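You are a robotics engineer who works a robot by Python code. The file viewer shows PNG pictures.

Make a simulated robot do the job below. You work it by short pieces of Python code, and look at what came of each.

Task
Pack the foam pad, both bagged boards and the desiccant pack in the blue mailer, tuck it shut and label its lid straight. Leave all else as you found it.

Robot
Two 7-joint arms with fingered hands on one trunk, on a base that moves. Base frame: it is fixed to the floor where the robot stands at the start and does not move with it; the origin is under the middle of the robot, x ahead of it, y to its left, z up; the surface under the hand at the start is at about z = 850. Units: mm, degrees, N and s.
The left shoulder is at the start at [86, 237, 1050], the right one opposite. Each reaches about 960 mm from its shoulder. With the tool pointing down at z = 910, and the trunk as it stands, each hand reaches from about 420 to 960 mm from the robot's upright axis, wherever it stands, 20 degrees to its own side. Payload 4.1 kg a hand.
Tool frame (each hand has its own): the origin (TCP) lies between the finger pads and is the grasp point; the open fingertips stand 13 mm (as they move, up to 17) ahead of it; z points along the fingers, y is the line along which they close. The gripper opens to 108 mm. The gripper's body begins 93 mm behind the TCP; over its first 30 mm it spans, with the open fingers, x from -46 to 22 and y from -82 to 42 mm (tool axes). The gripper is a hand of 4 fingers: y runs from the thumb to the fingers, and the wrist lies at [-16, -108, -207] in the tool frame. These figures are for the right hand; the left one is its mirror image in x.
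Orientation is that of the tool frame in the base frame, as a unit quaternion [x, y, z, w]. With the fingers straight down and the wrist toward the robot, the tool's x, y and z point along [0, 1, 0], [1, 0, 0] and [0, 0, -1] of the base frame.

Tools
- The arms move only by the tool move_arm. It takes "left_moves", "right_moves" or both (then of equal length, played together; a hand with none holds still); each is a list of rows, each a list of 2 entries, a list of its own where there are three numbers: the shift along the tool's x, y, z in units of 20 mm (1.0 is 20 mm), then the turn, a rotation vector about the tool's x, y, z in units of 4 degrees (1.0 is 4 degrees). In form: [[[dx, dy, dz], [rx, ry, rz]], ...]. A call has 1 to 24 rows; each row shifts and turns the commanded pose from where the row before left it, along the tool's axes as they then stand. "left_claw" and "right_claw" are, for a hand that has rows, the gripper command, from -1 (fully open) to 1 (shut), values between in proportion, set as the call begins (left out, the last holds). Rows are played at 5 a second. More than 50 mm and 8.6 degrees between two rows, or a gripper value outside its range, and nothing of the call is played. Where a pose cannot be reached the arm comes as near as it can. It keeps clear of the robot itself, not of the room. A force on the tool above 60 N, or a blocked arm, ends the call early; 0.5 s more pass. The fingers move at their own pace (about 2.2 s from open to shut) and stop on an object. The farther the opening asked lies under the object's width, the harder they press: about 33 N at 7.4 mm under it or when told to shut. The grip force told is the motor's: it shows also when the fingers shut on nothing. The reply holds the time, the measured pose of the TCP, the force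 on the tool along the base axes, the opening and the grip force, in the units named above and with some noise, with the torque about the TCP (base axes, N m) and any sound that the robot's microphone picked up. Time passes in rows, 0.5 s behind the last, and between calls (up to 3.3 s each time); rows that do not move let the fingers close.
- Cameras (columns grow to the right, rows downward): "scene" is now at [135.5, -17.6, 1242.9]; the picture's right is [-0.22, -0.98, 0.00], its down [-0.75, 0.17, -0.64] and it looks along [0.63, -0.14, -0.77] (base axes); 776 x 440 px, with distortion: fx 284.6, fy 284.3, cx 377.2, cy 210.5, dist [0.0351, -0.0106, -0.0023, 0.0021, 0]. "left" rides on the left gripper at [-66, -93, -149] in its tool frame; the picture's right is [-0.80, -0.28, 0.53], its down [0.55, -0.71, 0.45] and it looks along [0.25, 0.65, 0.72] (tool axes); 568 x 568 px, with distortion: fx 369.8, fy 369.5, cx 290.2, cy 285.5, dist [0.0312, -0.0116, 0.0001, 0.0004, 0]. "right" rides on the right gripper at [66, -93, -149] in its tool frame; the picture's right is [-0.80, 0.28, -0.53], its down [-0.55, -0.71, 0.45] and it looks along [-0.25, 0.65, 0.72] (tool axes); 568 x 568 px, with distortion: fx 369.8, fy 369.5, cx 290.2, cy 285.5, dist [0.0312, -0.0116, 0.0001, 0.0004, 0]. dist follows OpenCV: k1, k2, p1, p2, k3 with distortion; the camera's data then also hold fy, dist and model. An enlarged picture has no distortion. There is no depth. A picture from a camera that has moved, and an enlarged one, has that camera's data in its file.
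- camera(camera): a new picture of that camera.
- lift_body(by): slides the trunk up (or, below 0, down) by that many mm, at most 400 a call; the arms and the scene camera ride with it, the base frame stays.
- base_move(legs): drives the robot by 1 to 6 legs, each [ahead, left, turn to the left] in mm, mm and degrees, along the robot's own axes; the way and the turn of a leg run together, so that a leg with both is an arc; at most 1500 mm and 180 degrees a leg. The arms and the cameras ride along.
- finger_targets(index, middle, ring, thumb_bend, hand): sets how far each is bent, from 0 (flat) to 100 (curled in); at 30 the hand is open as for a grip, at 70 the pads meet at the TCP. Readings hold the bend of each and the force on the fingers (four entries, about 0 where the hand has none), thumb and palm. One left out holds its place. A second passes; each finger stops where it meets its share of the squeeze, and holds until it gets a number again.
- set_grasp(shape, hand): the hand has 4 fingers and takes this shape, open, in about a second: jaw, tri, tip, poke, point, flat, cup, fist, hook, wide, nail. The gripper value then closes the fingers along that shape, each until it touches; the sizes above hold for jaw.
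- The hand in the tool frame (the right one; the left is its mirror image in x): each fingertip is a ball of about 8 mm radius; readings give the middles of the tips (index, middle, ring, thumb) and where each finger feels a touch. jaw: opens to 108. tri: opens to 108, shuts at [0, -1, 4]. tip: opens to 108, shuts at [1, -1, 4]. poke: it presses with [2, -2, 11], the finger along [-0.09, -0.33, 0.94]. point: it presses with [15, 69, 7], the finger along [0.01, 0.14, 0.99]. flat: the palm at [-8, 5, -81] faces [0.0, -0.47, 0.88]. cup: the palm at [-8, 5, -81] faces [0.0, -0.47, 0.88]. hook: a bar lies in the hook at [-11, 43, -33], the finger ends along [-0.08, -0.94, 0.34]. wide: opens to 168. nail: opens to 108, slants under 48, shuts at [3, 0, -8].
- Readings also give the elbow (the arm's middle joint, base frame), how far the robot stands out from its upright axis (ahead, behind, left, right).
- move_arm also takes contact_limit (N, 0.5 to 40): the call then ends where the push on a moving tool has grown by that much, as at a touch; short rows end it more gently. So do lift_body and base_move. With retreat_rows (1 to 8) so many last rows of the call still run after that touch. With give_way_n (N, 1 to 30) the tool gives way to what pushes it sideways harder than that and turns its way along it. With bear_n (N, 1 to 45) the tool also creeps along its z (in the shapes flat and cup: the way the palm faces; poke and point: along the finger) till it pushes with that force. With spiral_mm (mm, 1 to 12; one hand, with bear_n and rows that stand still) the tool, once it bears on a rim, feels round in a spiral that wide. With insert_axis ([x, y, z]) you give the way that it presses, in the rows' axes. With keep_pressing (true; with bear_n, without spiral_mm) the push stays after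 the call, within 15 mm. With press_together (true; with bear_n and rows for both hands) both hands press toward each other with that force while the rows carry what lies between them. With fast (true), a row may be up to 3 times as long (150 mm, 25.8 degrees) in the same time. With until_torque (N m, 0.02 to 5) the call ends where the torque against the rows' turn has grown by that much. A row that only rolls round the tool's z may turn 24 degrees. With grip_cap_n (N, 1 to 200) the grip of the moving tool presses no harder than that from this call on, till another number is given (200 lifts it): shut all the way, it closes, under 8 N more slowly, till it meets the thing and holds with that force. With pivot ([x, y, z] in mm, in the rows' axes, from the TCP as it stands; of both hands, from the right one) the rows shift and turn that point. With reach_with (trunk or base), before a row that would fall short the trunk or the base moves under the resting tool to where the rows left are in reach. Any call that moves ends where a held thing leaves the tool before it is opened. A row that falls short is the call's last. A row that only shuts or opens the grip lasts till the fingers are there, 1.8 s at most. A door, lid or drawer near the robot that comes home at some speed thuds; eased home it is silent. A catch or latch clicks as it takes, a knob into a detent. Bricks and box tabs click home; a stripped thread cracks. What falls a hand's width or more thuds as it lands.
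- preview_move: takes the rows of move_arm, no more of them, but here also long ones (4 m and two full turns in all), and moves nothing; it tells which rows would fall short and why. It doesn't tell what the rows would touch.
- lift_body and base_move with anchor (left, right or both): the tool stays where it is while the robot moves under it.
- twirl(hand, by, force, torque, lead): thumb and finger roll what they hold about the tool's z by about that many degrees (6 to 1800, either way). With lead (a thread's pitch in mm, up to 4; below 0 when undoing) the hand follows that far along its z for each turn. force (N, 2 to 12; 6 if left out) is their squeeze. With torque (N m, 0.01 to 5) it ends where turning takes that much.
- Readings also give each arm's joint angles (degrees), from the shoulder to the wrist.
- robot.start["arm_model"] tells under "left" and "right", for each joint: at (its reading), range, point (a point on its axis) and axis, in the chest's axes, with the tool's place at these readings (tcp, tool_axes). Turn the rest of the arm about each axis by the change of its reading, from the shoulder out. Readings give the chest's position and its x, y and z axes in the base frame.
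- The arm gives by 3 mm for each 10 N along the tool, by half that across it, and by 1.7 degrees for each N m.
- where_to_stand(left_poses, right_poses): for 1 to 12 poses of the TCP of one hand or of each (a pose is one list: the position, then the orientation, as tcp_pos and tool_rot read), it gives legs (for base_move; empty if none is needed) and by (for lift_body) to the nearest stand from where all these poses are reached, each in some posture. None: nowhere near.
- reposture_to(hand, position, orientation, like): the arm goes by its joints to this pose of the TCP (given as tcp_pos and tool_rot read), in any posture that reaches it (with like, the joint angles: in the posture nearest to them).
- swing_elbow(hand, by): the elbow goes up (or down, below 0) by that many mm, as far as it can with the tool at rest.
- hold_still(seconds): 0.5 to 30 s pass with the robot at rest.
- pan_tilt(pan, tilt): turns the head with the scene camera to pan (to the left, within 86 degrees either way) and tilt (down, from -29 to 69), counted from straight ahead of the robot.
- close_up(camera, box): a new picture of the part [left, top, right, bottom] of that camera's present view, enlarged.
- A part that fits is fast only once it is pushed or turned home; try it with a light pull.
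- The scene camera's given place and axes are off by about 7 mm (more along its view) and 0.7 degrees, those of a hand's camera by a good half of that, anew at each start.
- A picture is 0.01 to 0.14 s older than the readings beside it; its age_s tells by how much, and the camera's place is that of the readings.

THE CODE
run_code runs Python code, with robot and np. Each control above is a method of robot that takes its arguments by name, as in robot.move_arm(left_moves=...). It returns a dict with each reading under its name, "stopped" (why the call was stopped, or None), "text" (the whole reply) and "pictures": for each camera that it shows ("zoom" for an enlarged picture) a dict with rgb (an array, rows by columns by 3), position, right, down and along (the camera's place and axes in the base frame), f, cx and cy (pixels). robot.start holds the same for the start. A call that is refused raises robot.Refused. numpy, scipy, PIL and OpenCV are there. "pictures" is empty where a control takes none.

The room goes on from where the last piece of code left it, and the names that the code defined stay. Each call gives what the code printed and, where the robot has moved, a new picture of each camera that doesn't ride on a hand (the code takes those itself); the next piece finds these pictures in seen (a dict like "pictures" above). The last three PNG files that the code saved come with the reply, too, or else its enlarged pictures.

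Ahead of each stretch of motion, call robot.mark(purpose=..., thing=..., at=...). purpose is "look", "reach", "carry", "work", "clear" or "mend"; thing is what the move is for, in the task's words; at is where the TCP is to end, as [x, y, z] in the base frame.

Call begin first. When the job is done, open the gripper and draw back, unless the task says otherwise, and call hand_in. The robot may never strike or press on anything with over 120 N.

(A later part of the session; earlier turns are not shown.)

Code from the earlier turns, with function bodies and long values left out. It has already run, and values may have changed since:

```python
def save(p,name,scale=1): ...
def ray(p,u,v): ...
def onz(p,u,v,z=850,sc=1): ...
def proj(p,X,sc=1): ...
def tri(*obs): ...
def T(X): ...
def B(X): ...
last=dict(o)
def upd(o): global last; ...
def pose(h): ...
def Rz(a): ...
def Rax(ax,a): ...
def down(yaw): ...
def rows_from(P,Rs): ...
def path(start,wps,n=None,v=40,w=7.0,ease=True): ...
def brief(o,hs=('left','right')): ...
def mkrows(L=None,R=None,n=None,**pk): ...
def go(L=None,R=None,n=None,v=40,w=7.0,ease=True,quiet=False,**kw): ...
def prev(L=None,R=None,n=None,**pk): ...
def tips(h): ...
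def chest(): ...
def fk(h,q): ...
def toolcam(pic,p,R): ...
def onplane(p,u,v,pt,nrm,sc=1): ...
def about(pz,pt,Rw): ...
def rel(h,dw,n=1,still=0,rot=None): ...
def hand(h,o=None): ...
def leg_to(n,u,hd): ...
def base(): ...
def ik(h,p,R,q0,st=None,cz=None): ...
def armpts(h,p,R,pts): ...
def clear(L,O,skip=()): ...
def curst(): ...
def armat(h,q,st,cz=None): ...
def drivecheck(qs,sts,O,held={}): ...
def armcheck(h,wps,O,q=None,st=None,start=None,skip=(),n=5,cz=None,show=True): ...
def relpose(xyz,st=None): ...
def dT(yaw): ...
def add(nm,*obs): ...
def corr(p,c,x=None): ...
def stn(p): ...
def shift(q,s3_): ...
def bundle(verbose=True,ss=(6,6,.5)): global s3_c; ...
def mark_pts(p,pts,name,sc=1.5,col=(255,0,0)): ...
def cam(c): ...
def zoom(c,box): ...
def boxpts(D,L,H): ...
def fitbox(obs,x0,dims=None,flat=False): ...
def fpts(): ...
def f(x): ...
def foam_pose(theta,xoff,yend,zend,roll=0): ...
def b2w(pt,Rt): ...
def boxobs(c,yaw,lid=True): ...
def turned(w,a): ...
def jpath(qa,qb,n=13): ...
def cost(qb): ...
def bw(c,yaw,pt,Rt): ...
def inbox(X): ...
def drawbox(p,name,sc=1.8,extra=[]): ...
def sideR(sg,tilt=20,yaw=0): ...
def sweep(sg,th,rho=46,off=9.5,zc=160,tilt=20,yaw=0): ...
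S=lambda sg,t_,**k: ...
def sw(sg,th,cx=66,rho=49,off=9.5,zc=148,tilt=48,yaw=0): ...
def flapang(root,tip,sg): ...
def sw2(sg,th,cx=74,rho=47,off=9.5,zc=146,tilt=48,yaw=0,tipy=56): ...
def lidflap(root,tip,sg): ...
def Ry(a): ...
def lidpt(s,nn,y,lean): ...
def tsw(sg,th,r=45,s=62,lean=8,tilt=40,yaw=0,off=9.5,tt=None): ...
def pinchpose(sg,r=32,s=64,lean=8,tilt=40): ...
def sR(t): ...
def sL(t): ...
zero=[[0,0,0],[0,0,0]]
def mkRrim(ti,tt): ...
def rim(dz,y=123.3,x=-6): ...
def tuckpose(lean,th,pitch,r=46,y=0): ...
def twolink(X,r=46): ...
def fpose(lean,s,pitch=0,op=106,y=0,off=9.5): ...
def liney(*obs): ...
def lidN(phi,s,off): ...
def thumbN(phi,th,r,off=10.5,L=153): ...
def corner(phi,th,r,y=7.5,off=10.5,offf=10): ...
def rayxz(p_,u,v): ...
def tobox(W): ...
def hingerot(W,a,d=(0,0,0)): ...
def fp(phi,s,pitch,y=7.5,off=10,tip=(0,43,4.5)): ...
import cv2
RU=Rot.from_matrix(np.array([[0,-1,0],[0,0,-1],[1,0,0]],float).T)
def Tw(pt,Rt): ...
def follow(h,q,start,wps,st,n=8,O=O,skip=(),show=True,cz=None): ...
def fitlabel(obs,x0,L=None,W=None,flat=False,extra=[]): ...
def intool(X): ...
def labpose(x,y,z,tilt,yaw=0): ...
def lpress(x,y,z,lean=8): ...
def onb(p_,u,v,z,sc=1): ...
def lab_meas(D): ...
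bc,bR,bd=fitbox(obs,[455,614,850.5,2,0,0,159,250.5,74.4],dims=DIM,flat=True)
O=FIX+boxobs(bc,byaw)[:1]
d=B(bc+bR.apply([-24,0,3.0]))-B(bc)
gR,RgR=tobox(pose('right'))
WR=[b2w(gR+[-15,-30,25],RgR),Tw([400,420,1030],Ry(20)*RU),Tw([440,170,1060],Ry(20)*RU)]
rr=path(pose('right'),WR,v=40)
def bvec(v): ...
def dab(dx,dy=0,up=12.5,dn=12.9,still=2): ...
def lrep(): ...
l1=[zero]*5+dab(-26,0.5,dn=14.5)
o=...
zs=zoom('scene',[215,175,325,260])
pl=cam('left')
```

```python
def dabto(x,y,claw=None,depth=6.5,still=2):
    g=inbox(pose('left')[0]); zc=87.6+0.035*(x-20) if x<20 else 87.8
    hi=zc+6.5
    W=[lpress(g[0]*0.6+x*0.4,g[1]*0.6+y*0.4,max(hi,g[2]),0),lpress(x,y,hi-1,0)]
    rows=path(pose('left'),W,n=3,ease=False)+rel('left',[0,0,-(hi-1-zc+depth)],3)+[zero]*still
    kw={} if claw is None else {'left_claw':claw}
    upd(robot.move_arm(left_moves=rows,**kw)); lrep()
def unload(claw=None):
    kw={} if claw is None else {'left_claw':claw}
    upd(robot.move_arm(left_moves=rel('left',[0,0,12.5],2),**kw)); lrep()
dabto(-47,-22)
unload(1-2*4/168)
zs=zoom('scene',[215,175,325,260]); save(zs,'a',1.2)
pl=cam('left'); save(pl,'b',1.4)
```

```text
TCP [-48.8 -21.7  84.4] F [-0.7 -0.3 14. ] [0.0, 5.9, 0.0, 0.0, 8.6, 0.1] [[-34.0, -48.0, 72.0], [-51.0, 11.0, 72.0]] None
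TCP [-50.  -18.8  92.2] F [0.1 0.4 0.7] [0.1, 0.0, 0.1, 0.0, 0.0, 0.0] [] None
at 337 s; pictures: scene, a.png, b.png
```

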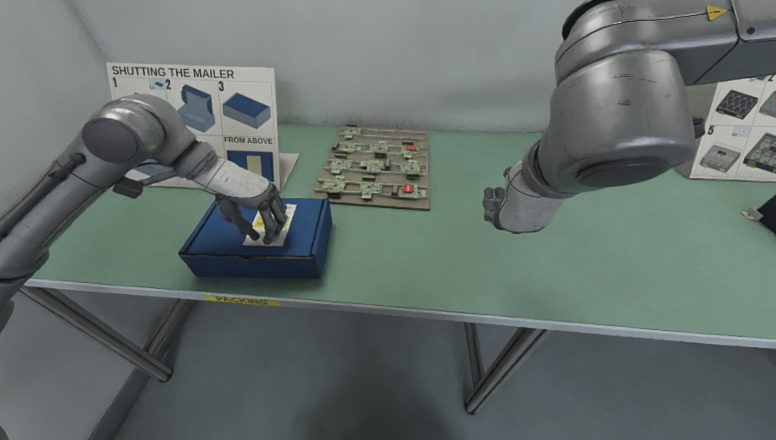

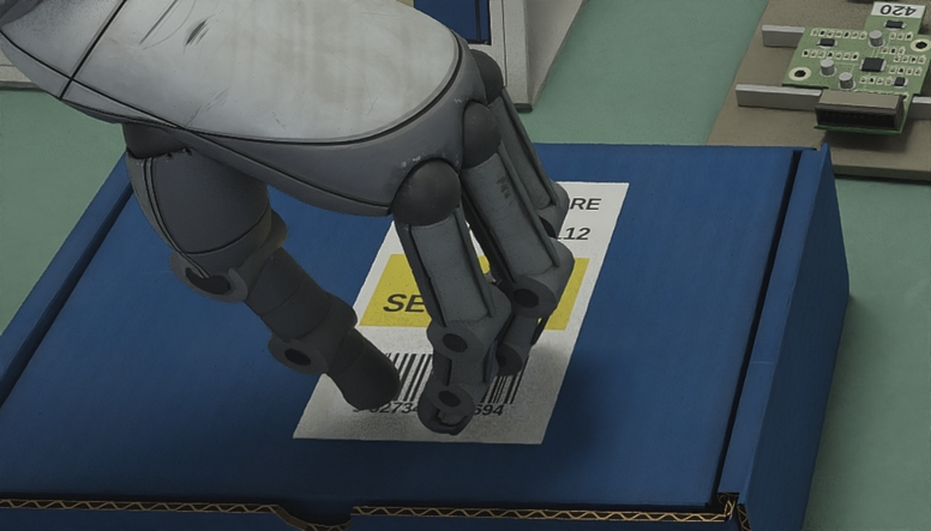

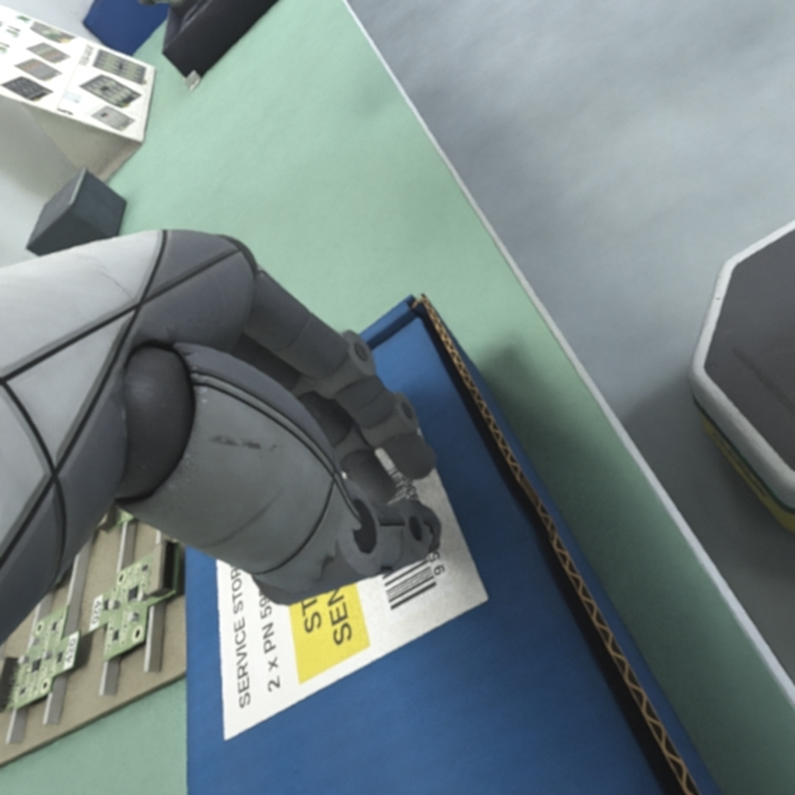

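```python
print(last['left_fingertips'],last['left_grip_width'])
dabto(-35,-24,depth=7)
unload()
dabto(21,-24,depth=7)
zs=zoom('scene',[215,175,325,260]); save(zs,'a',1.2)
pl=cam('left'); save(pl,'b',1.4)
```

```text
[[-8.7, 14.1, 3.4], [10.1, 13.9, 4.1], [27.1, 12.2, 0.6], [-0.7, -13.9, 2.9]] 16.0
TCP [-32.2 -25.2  85.9] F [-0.8  1.6 21.3] [1.0, 4.9, 0.0, 0.0, 14.7, 0.0] [[-36.0, -36.0, 73.0], [-18.0, -31.0, 74.0], [-36.0, -12.0, 73.0]] None
TCP [-32.1 -25.3  90.1] F [-0.3 -0.6  0.1] [0.0, 0.1, 0.0, 0.1, 0.0, 0.0] [] None
TCP [ 21.  -24.1  86.1] F [-0.1  2.7 14.2] [0.5, 0.3, 0.0, 0.1, 13.5, 0.0] [[17.0, -35.0, 74.0], [17.0, -9.0, 73.0]] None
at 342 s; pictures: scene, a.png, b.png
```

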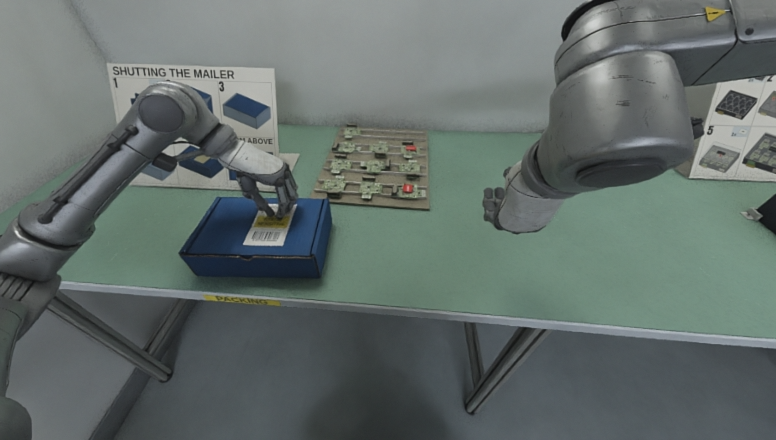

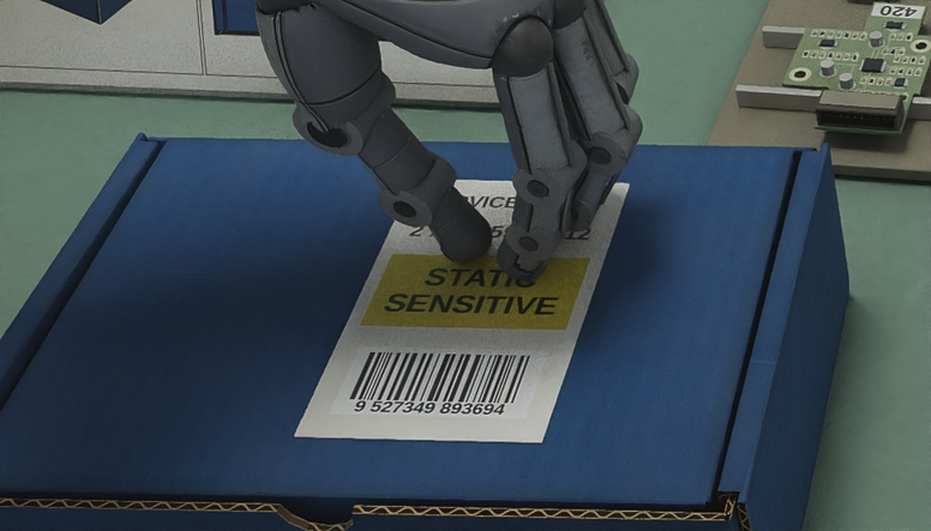

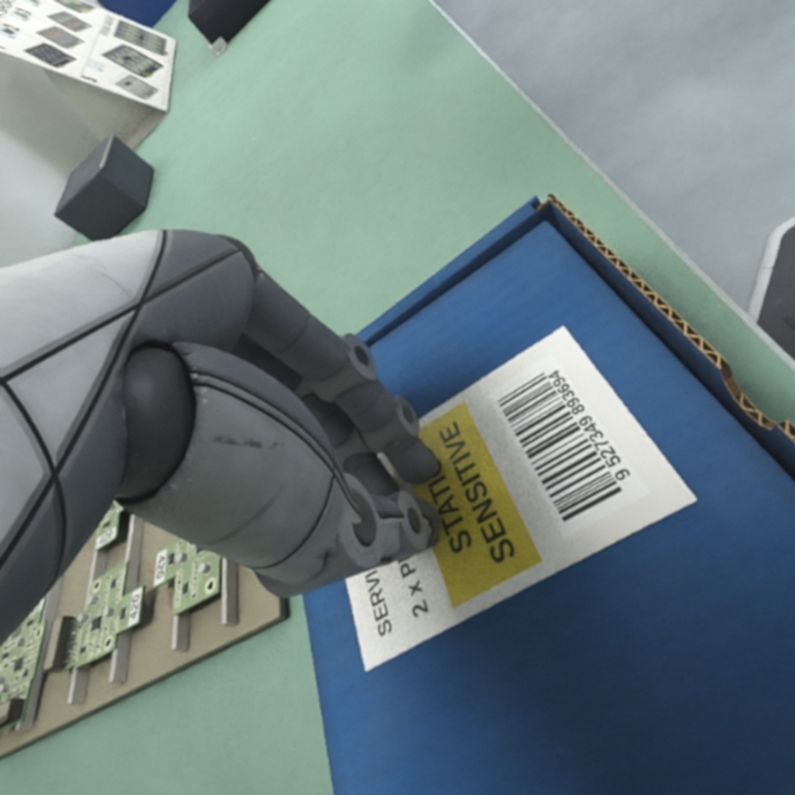

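```python
unload()
dabto(18,-35,depth=5.5)
unload()
dabto(47,-35,depth=5.5)
zs=zoom('scene',[215,175,345,270]); save(zs,'a',1.2); zs_before=zs
pl=cam('left'); save(pl,'b',1.4)
```

```text
TCP [ 21.8 -24.9  93.2] F [-0.4  0.1  0.1] [0.0, 0.0, 0.0, 0.0, 0.1, 0.0] [] None
TCP [ 16.6 -34.4  87.8] F [-0.9  0.9 12.3] [0.0, 2.1, 0.0, 0.0, 10.6, 0.0] [[32.0, -41.0, 76.0], [14.0, -21.0, 75.0]] None
TCP [ 16.4 -33.8  94.7] F [-0.2 -0.1 -0.7] [0.0, 0.0, 0.0, 0.0, 0.0, 0.0] [] None
TCP [ 48.9 -33.9  88.2] F [ 0.5  3.  15.6] [0.0, 0.0, 0.1, 0.1, 14.7, 0.0] [[44.0, -20.0, 75.0]] None
at 347 s; pictures: scene, a.png, b.png
```

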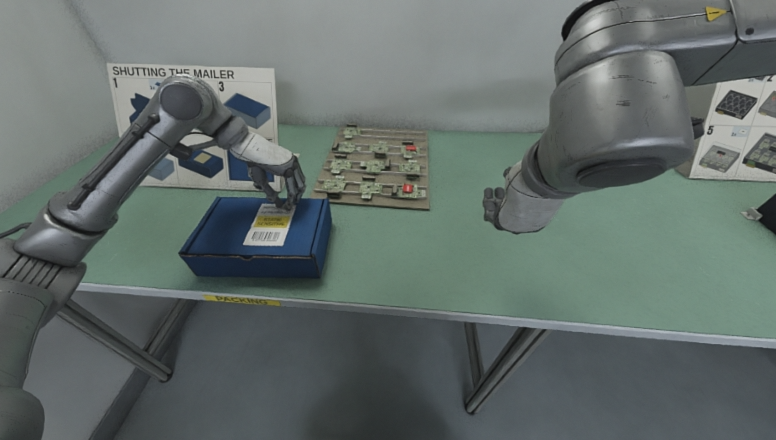

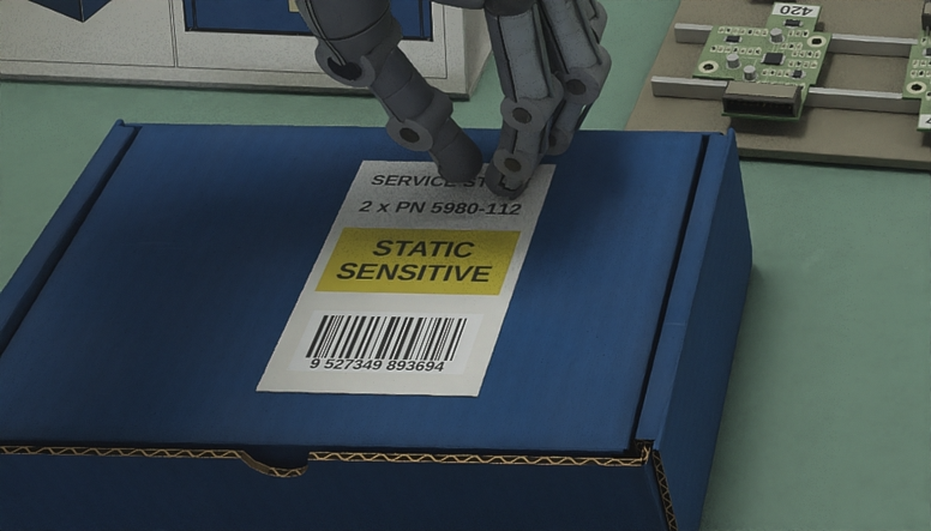

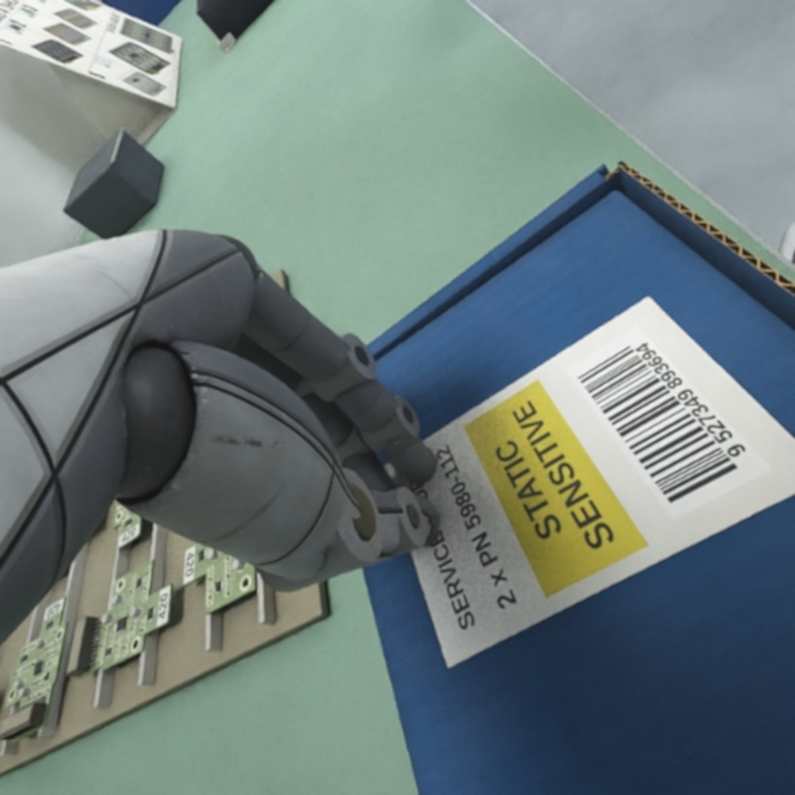

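```python
robot.mark(purpose='work',thing='label (light pull to check that it holds)',at=list(lpress(55,-34,88,0)[0]))
o=upd(robot.move_arm(left_moves=rel('left',[0,0,4.0],2)+[zero]*2)); lrep()
o=upd(robot.move_arm(left_moves=[zero]*2+rel('left',bvec([7,0,0]),4),bear_n=2.5)); lrep()
zs=zoom('scene',[215,175,345,270]); save(zs,'a',1.2)
pl=cam('left'); save(pl,'b',1.4)
```

```text
TCP [ 48.  -35.4  89.5] F [-0.4  0.7  5.3] [0.0, 0.0, 0.1, 0.1, 4.9, 0.0] [[45.0, -21.0, 77.0]] None
TCP [ 53.7 -36.2  89. ] F [-1.5 -0.3  2.9] [0.0, 0.0, 0.0, 0.0, 2.0, 0.0] [[50.0, -22.0, 75.0]] None
at 350 s; pictures: scene, a.png, b.png
```

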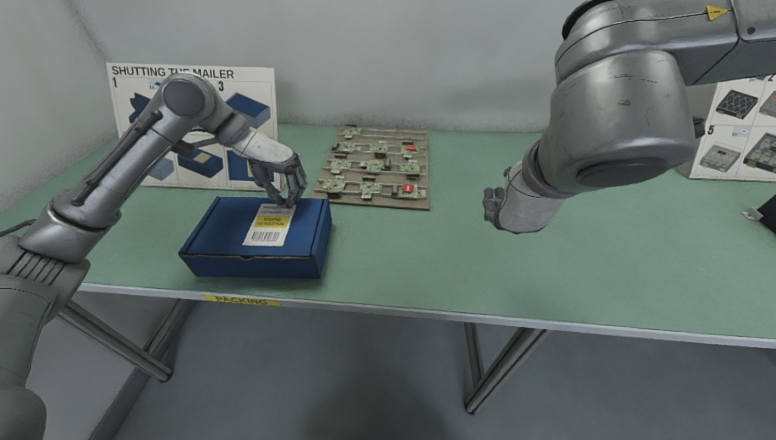

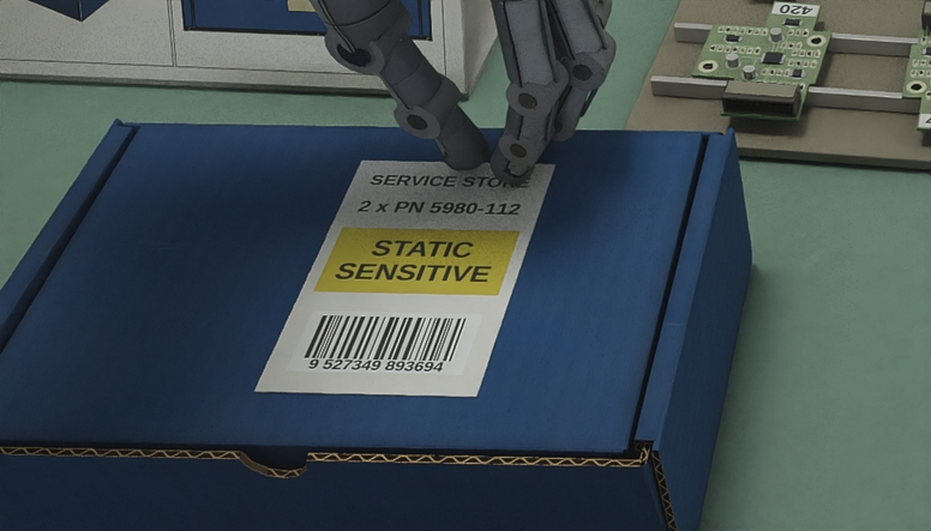

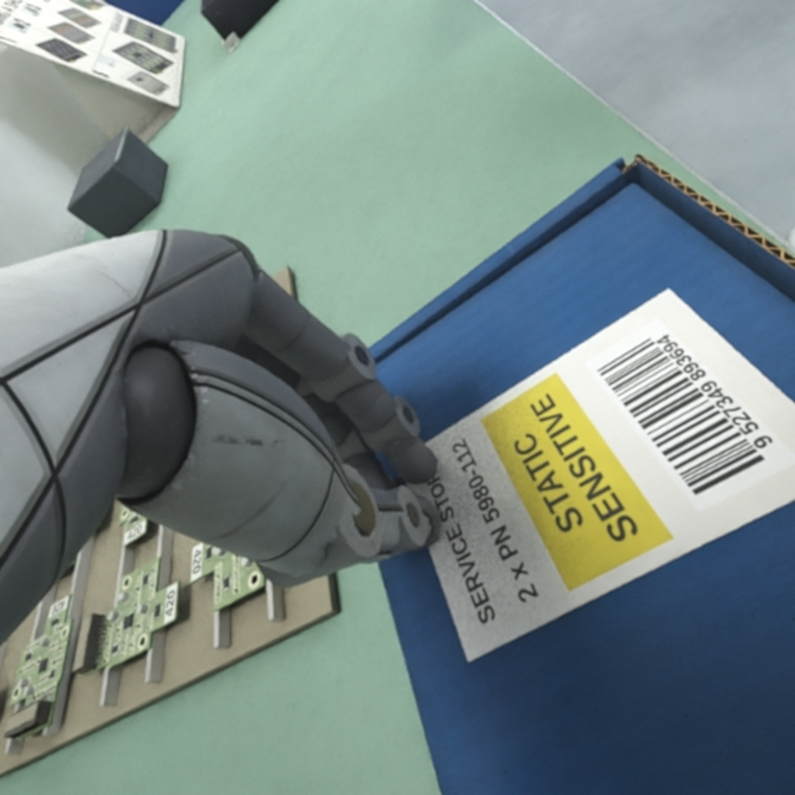

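```python
WL=[lpress(53,-34,112,0),lpress(20,60,190,15),lpress(-30,170,250,25)]
armcheck('left',WL,O)
lr=path(pose('left'),WL,v=36)
rr=path(pose('right'),[Tw([420,120,1090],Ry(20)*RU)],n=len(lr))
print(robot.preview_move(left_moves=lr,right_moves=rr)['text'])
robot.mark(purpose='clear',thing='blue mailer',at=list(WL[-1][0]))
o=upd(robot.move_arm(left_moves=lr,right_moves=rr,left_claw=1-2*108/168,right_claw=1-2*108/168)); brief(o)
zs=zoom('scene',[170,180,345,290]); save(zs,'a',1.4)
pl=cam('left'); save(pl,'b',1.4)
```

```text
left T [507.1 582.4 962.5] q [ 46.  54. -17. 109. 100. -94. -32.] err 0.0 elbow [ 252.  842. 1012.] (24, 'fing', 'mailer')
left T [ 469.1  674.5 1040.5] q [ 38.  63.   3. 103. 120. -97. -40.] err 0.0 elbow [ 193.  892. 1029.] (61, 'fing', 'mailer')
left T [ 413.4  781.7 1100.5] q [  30.   70.   19.   90.  135. -107.  -45.] err 0.0 elbow [ 139.  923. 1051.] (129, 'thumb', 'mailer')
every row is in reach
left fingertips at the last pose, as now bent (base frame): [[654.0, 576.0, 1100.0], [672.0, 570.0, 1101.0], [688.0, 566.0, 1104.0], [667.0, 590.0, 1092.0]]
right fingertips at the last pose, as now bent (base frame): [[431.0, -45.0, 1076.0], [438.0, -29.0, 1075.0], [441.0, -10.0, 1076.0], [442.0, -40.0, 1103.0]]
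t 353.1 stopped: None
left T [ 414.6  781.6 1099.6] base [ 666.2  582.3 1099.6] F_T [ 0.7 -0.1 -1. ] w 109.2 gf 0.1 ff [0.0, 0.0, 0.1, 0.1, 0.1, 0.0] J [29.2, 71.0, 19.3, 91.4, 135.2, -105.9, -45.5]
right T [ 421.4  119.9 1089.6] base [ 436.5  -38.3 1089.6] F_T [0.1 0.5 0. ] w 105.1 gf 0.0 ff [0.0, 0.0, 0.1, 0.0, 0.0, 0.1] J [111.3, 80.4, -84.9, 135.4, -94.5, 75.6, 81.0]
  >> left joints allow a turn about the tool's z of: [30.0, -250.0]
  >> right joints allow a turn about the tool's z of: [80.0, -110.0]
at 353 s; pictures: scene, a.png, b.png
```

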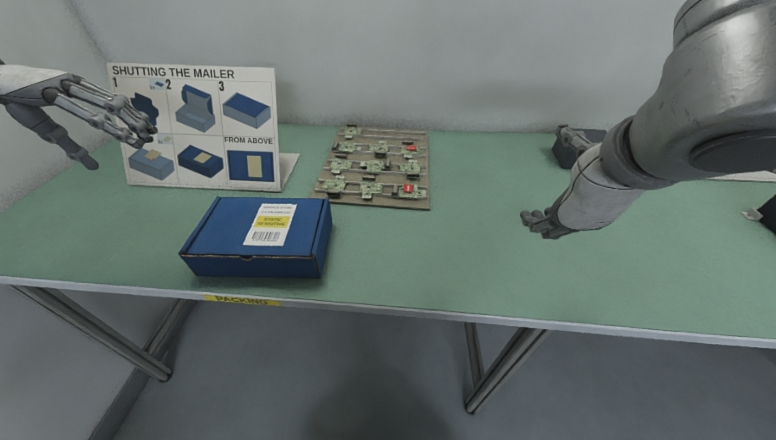

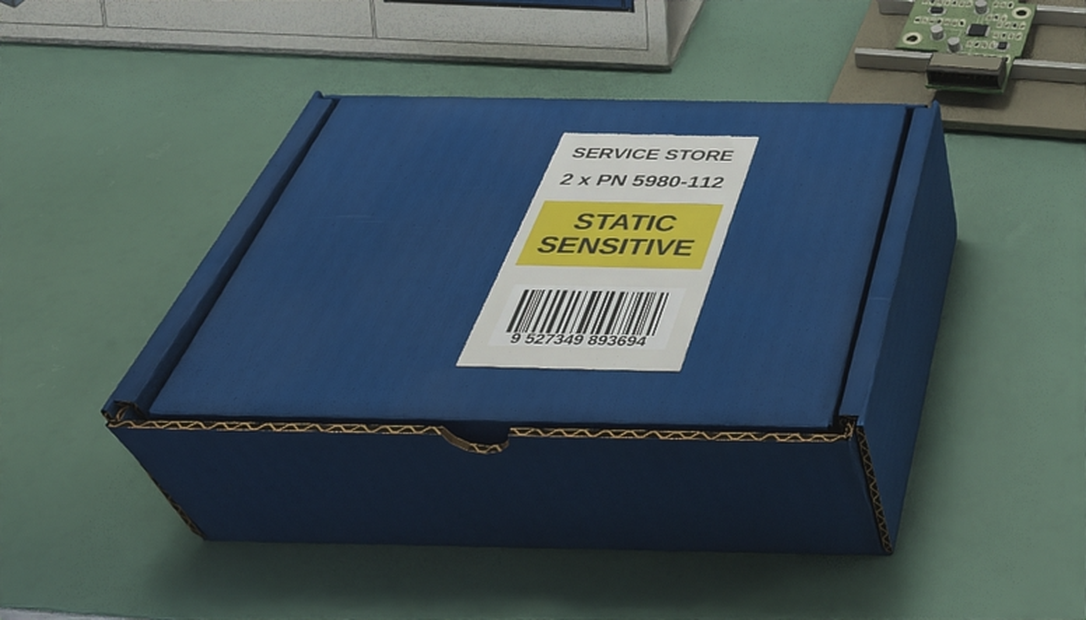

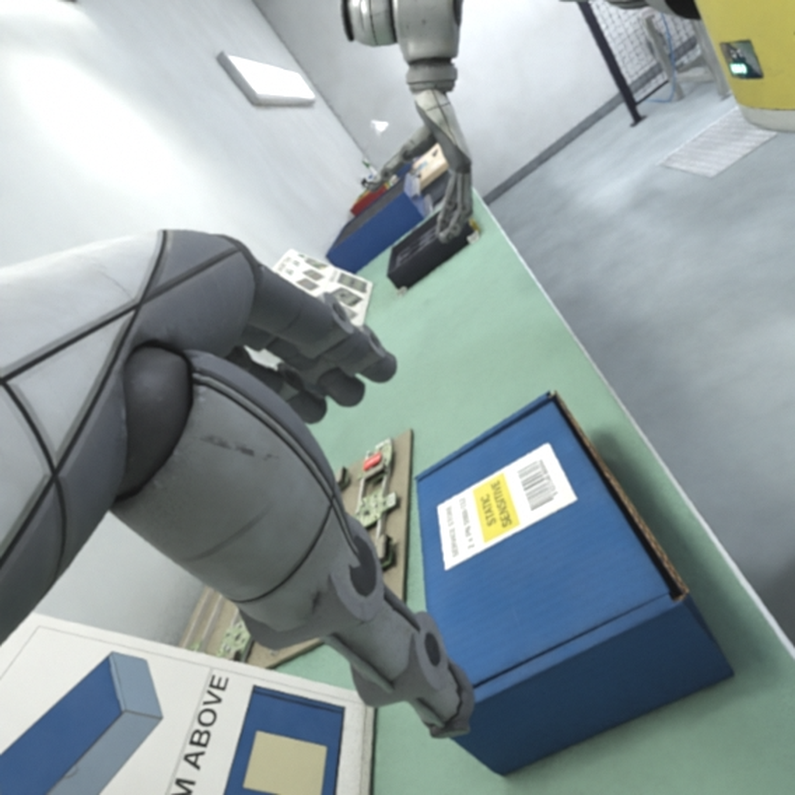

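```python
z0=zs
o=upd(robot.hold_still(seconds=6))
zs=zoom('scene',[170,180,345,290])
a=z0['rgb'].astype(float).mean(2); b=zs['rgb'].astype(float).mean(2)
print('shift',cv2.phaseCorrelate(a[250:360,80:620],b[250:360,80:620]),np.abs(a-b).mean())
lid=[onb(zs,*uv,z_,1.4) for uv,z_ in (((339,97),74.4),((906,105),74.4),((831,424),72),((149,413),72))]
lab=[onb(zs,*uv,z_,1.4) for uv,z_ in (((564,133),74.4),((760,137),74.4),((681,371),72.7),((456,365),72.7))]
print('lid',lid); print('label',lab)
def ang(P): 
    P=np.array(P)[:,:2]; e=[P[1]-P[0],P[2]-P[3]]; s=[P[0]-P[3],P[1]-P[2]]
    return [round(np.degrees(np.arctan2(v[0],-v[1])),1) for v in e],[round(np.degrees(np.arctan2(v[1],v[0])),1) for v in s]
print(ang(lid),ang(lab),np.mean(lid,0),np.mean(lab,0))
z1=zoom('scene',[295,235,345,285]); save(z1,'a',1)
z2=zoom('left',[280,265,540,560]); save(z2,'b',1.3)
z3=zoom('scene',[300,110,640,225]); save(z3,'c',1.3)
```

```text
shift ((-0.03691317707620101, 0.01314017205129403), 0.9803938798977764) 1.0096140420283446
lid [array([ 77. , 114.4,  74.4]), array([  77.9, -112.7,   74.4]), array([ -78.4, -114.3,   72. ]), array([-79.9, 110.6,  72. ])]
label [array([57.9, 17.5, 74.4]), array([ 57.6, -59.3,  74.4]), array([-58.1, -59.7,  72.7]), array([-57.6,  16.9,  72.7])]
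([np.float64(0.2), np.float64(0.4)], [np.float64(1.4), np.float64(0.6)]) ([np.float64(-0.2), np.float64(-0.4)], [np.float64(0.3), np.float64(0.2)]) [-0.9 -0.5 73.2] [ -0.1 -21.1  73.5]
at 359 s; pictures: scene, a.png, b.png, c.png
```

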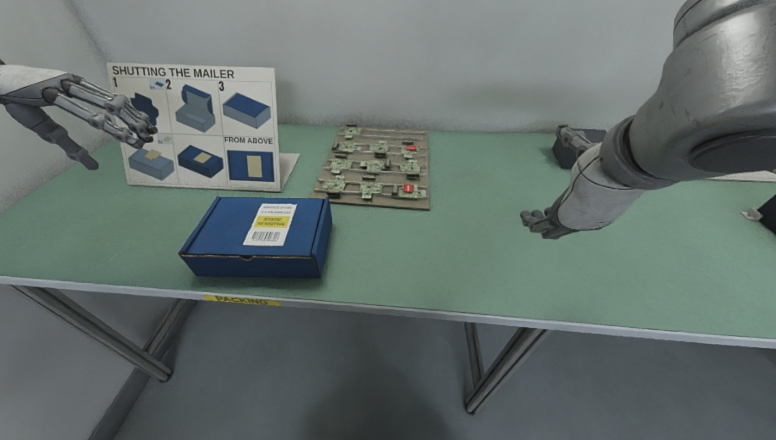

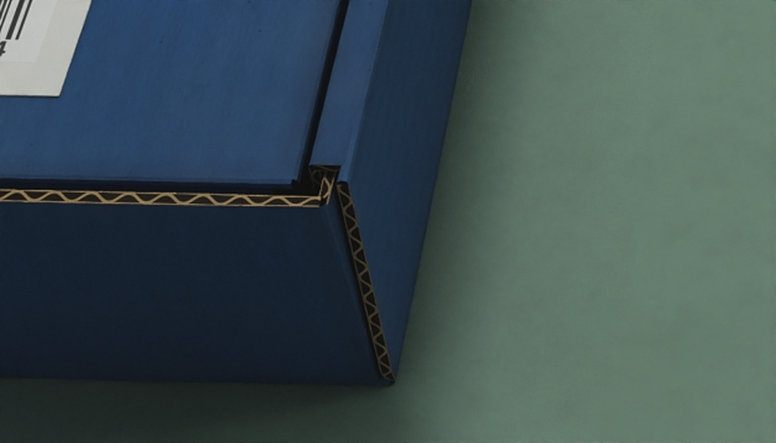

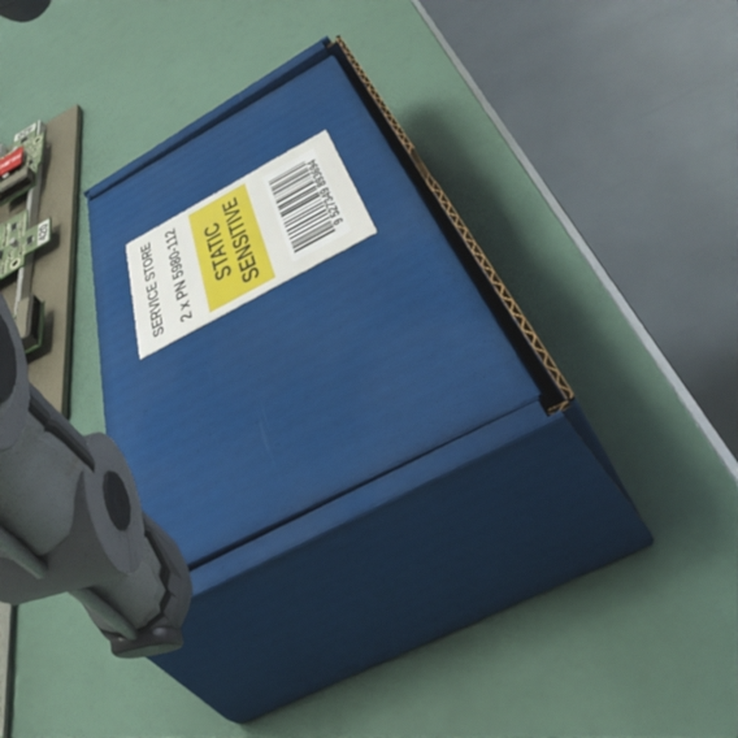

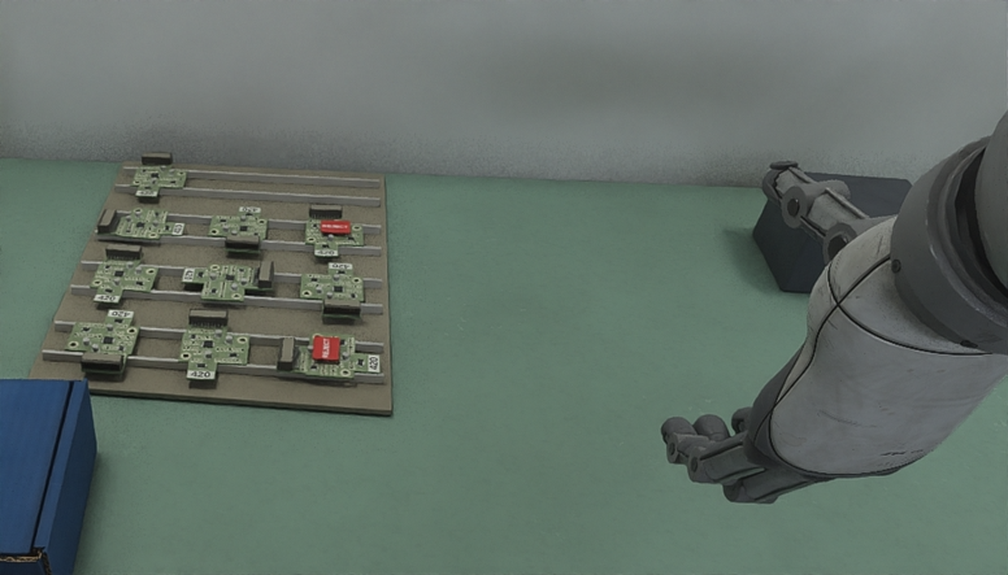

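```python
from PIL import Image
r = robot.camera(camera="scene")
p = r["pictures"]["scene"]
Image.fromarray(np.asarray(p["rgb"]).astype(np.uint8)).resize((1552,880), Image.LANCZOS).save("final_scene.png")
print(r["text"][:1500])
```

```text
taken
at 359 s; pictures: final_scene.png
```

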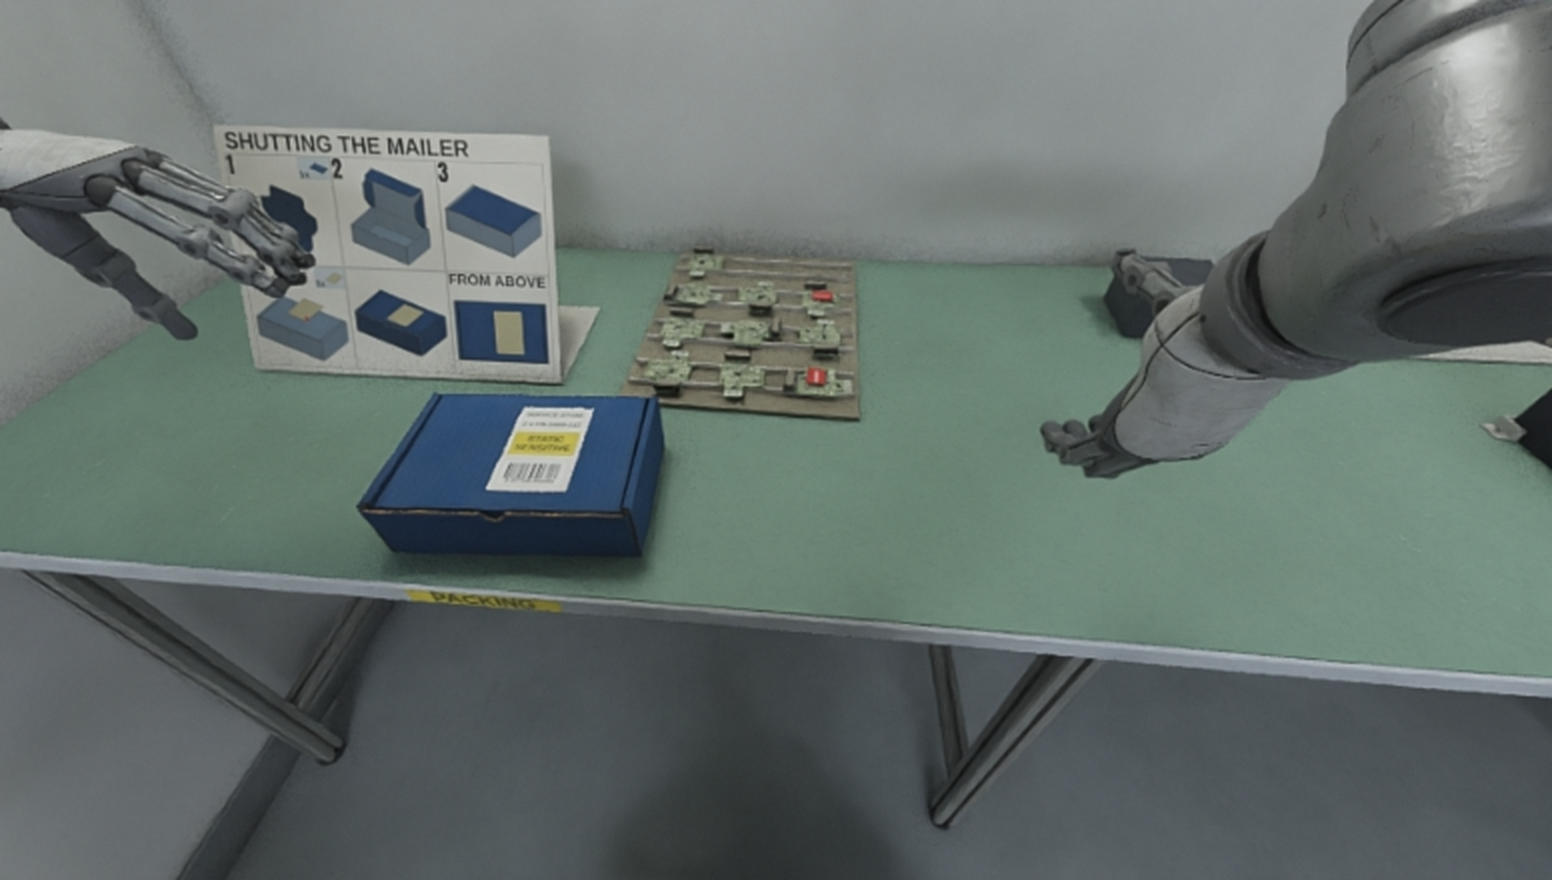

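Request:
hand_in()

```text
Handed in.
```

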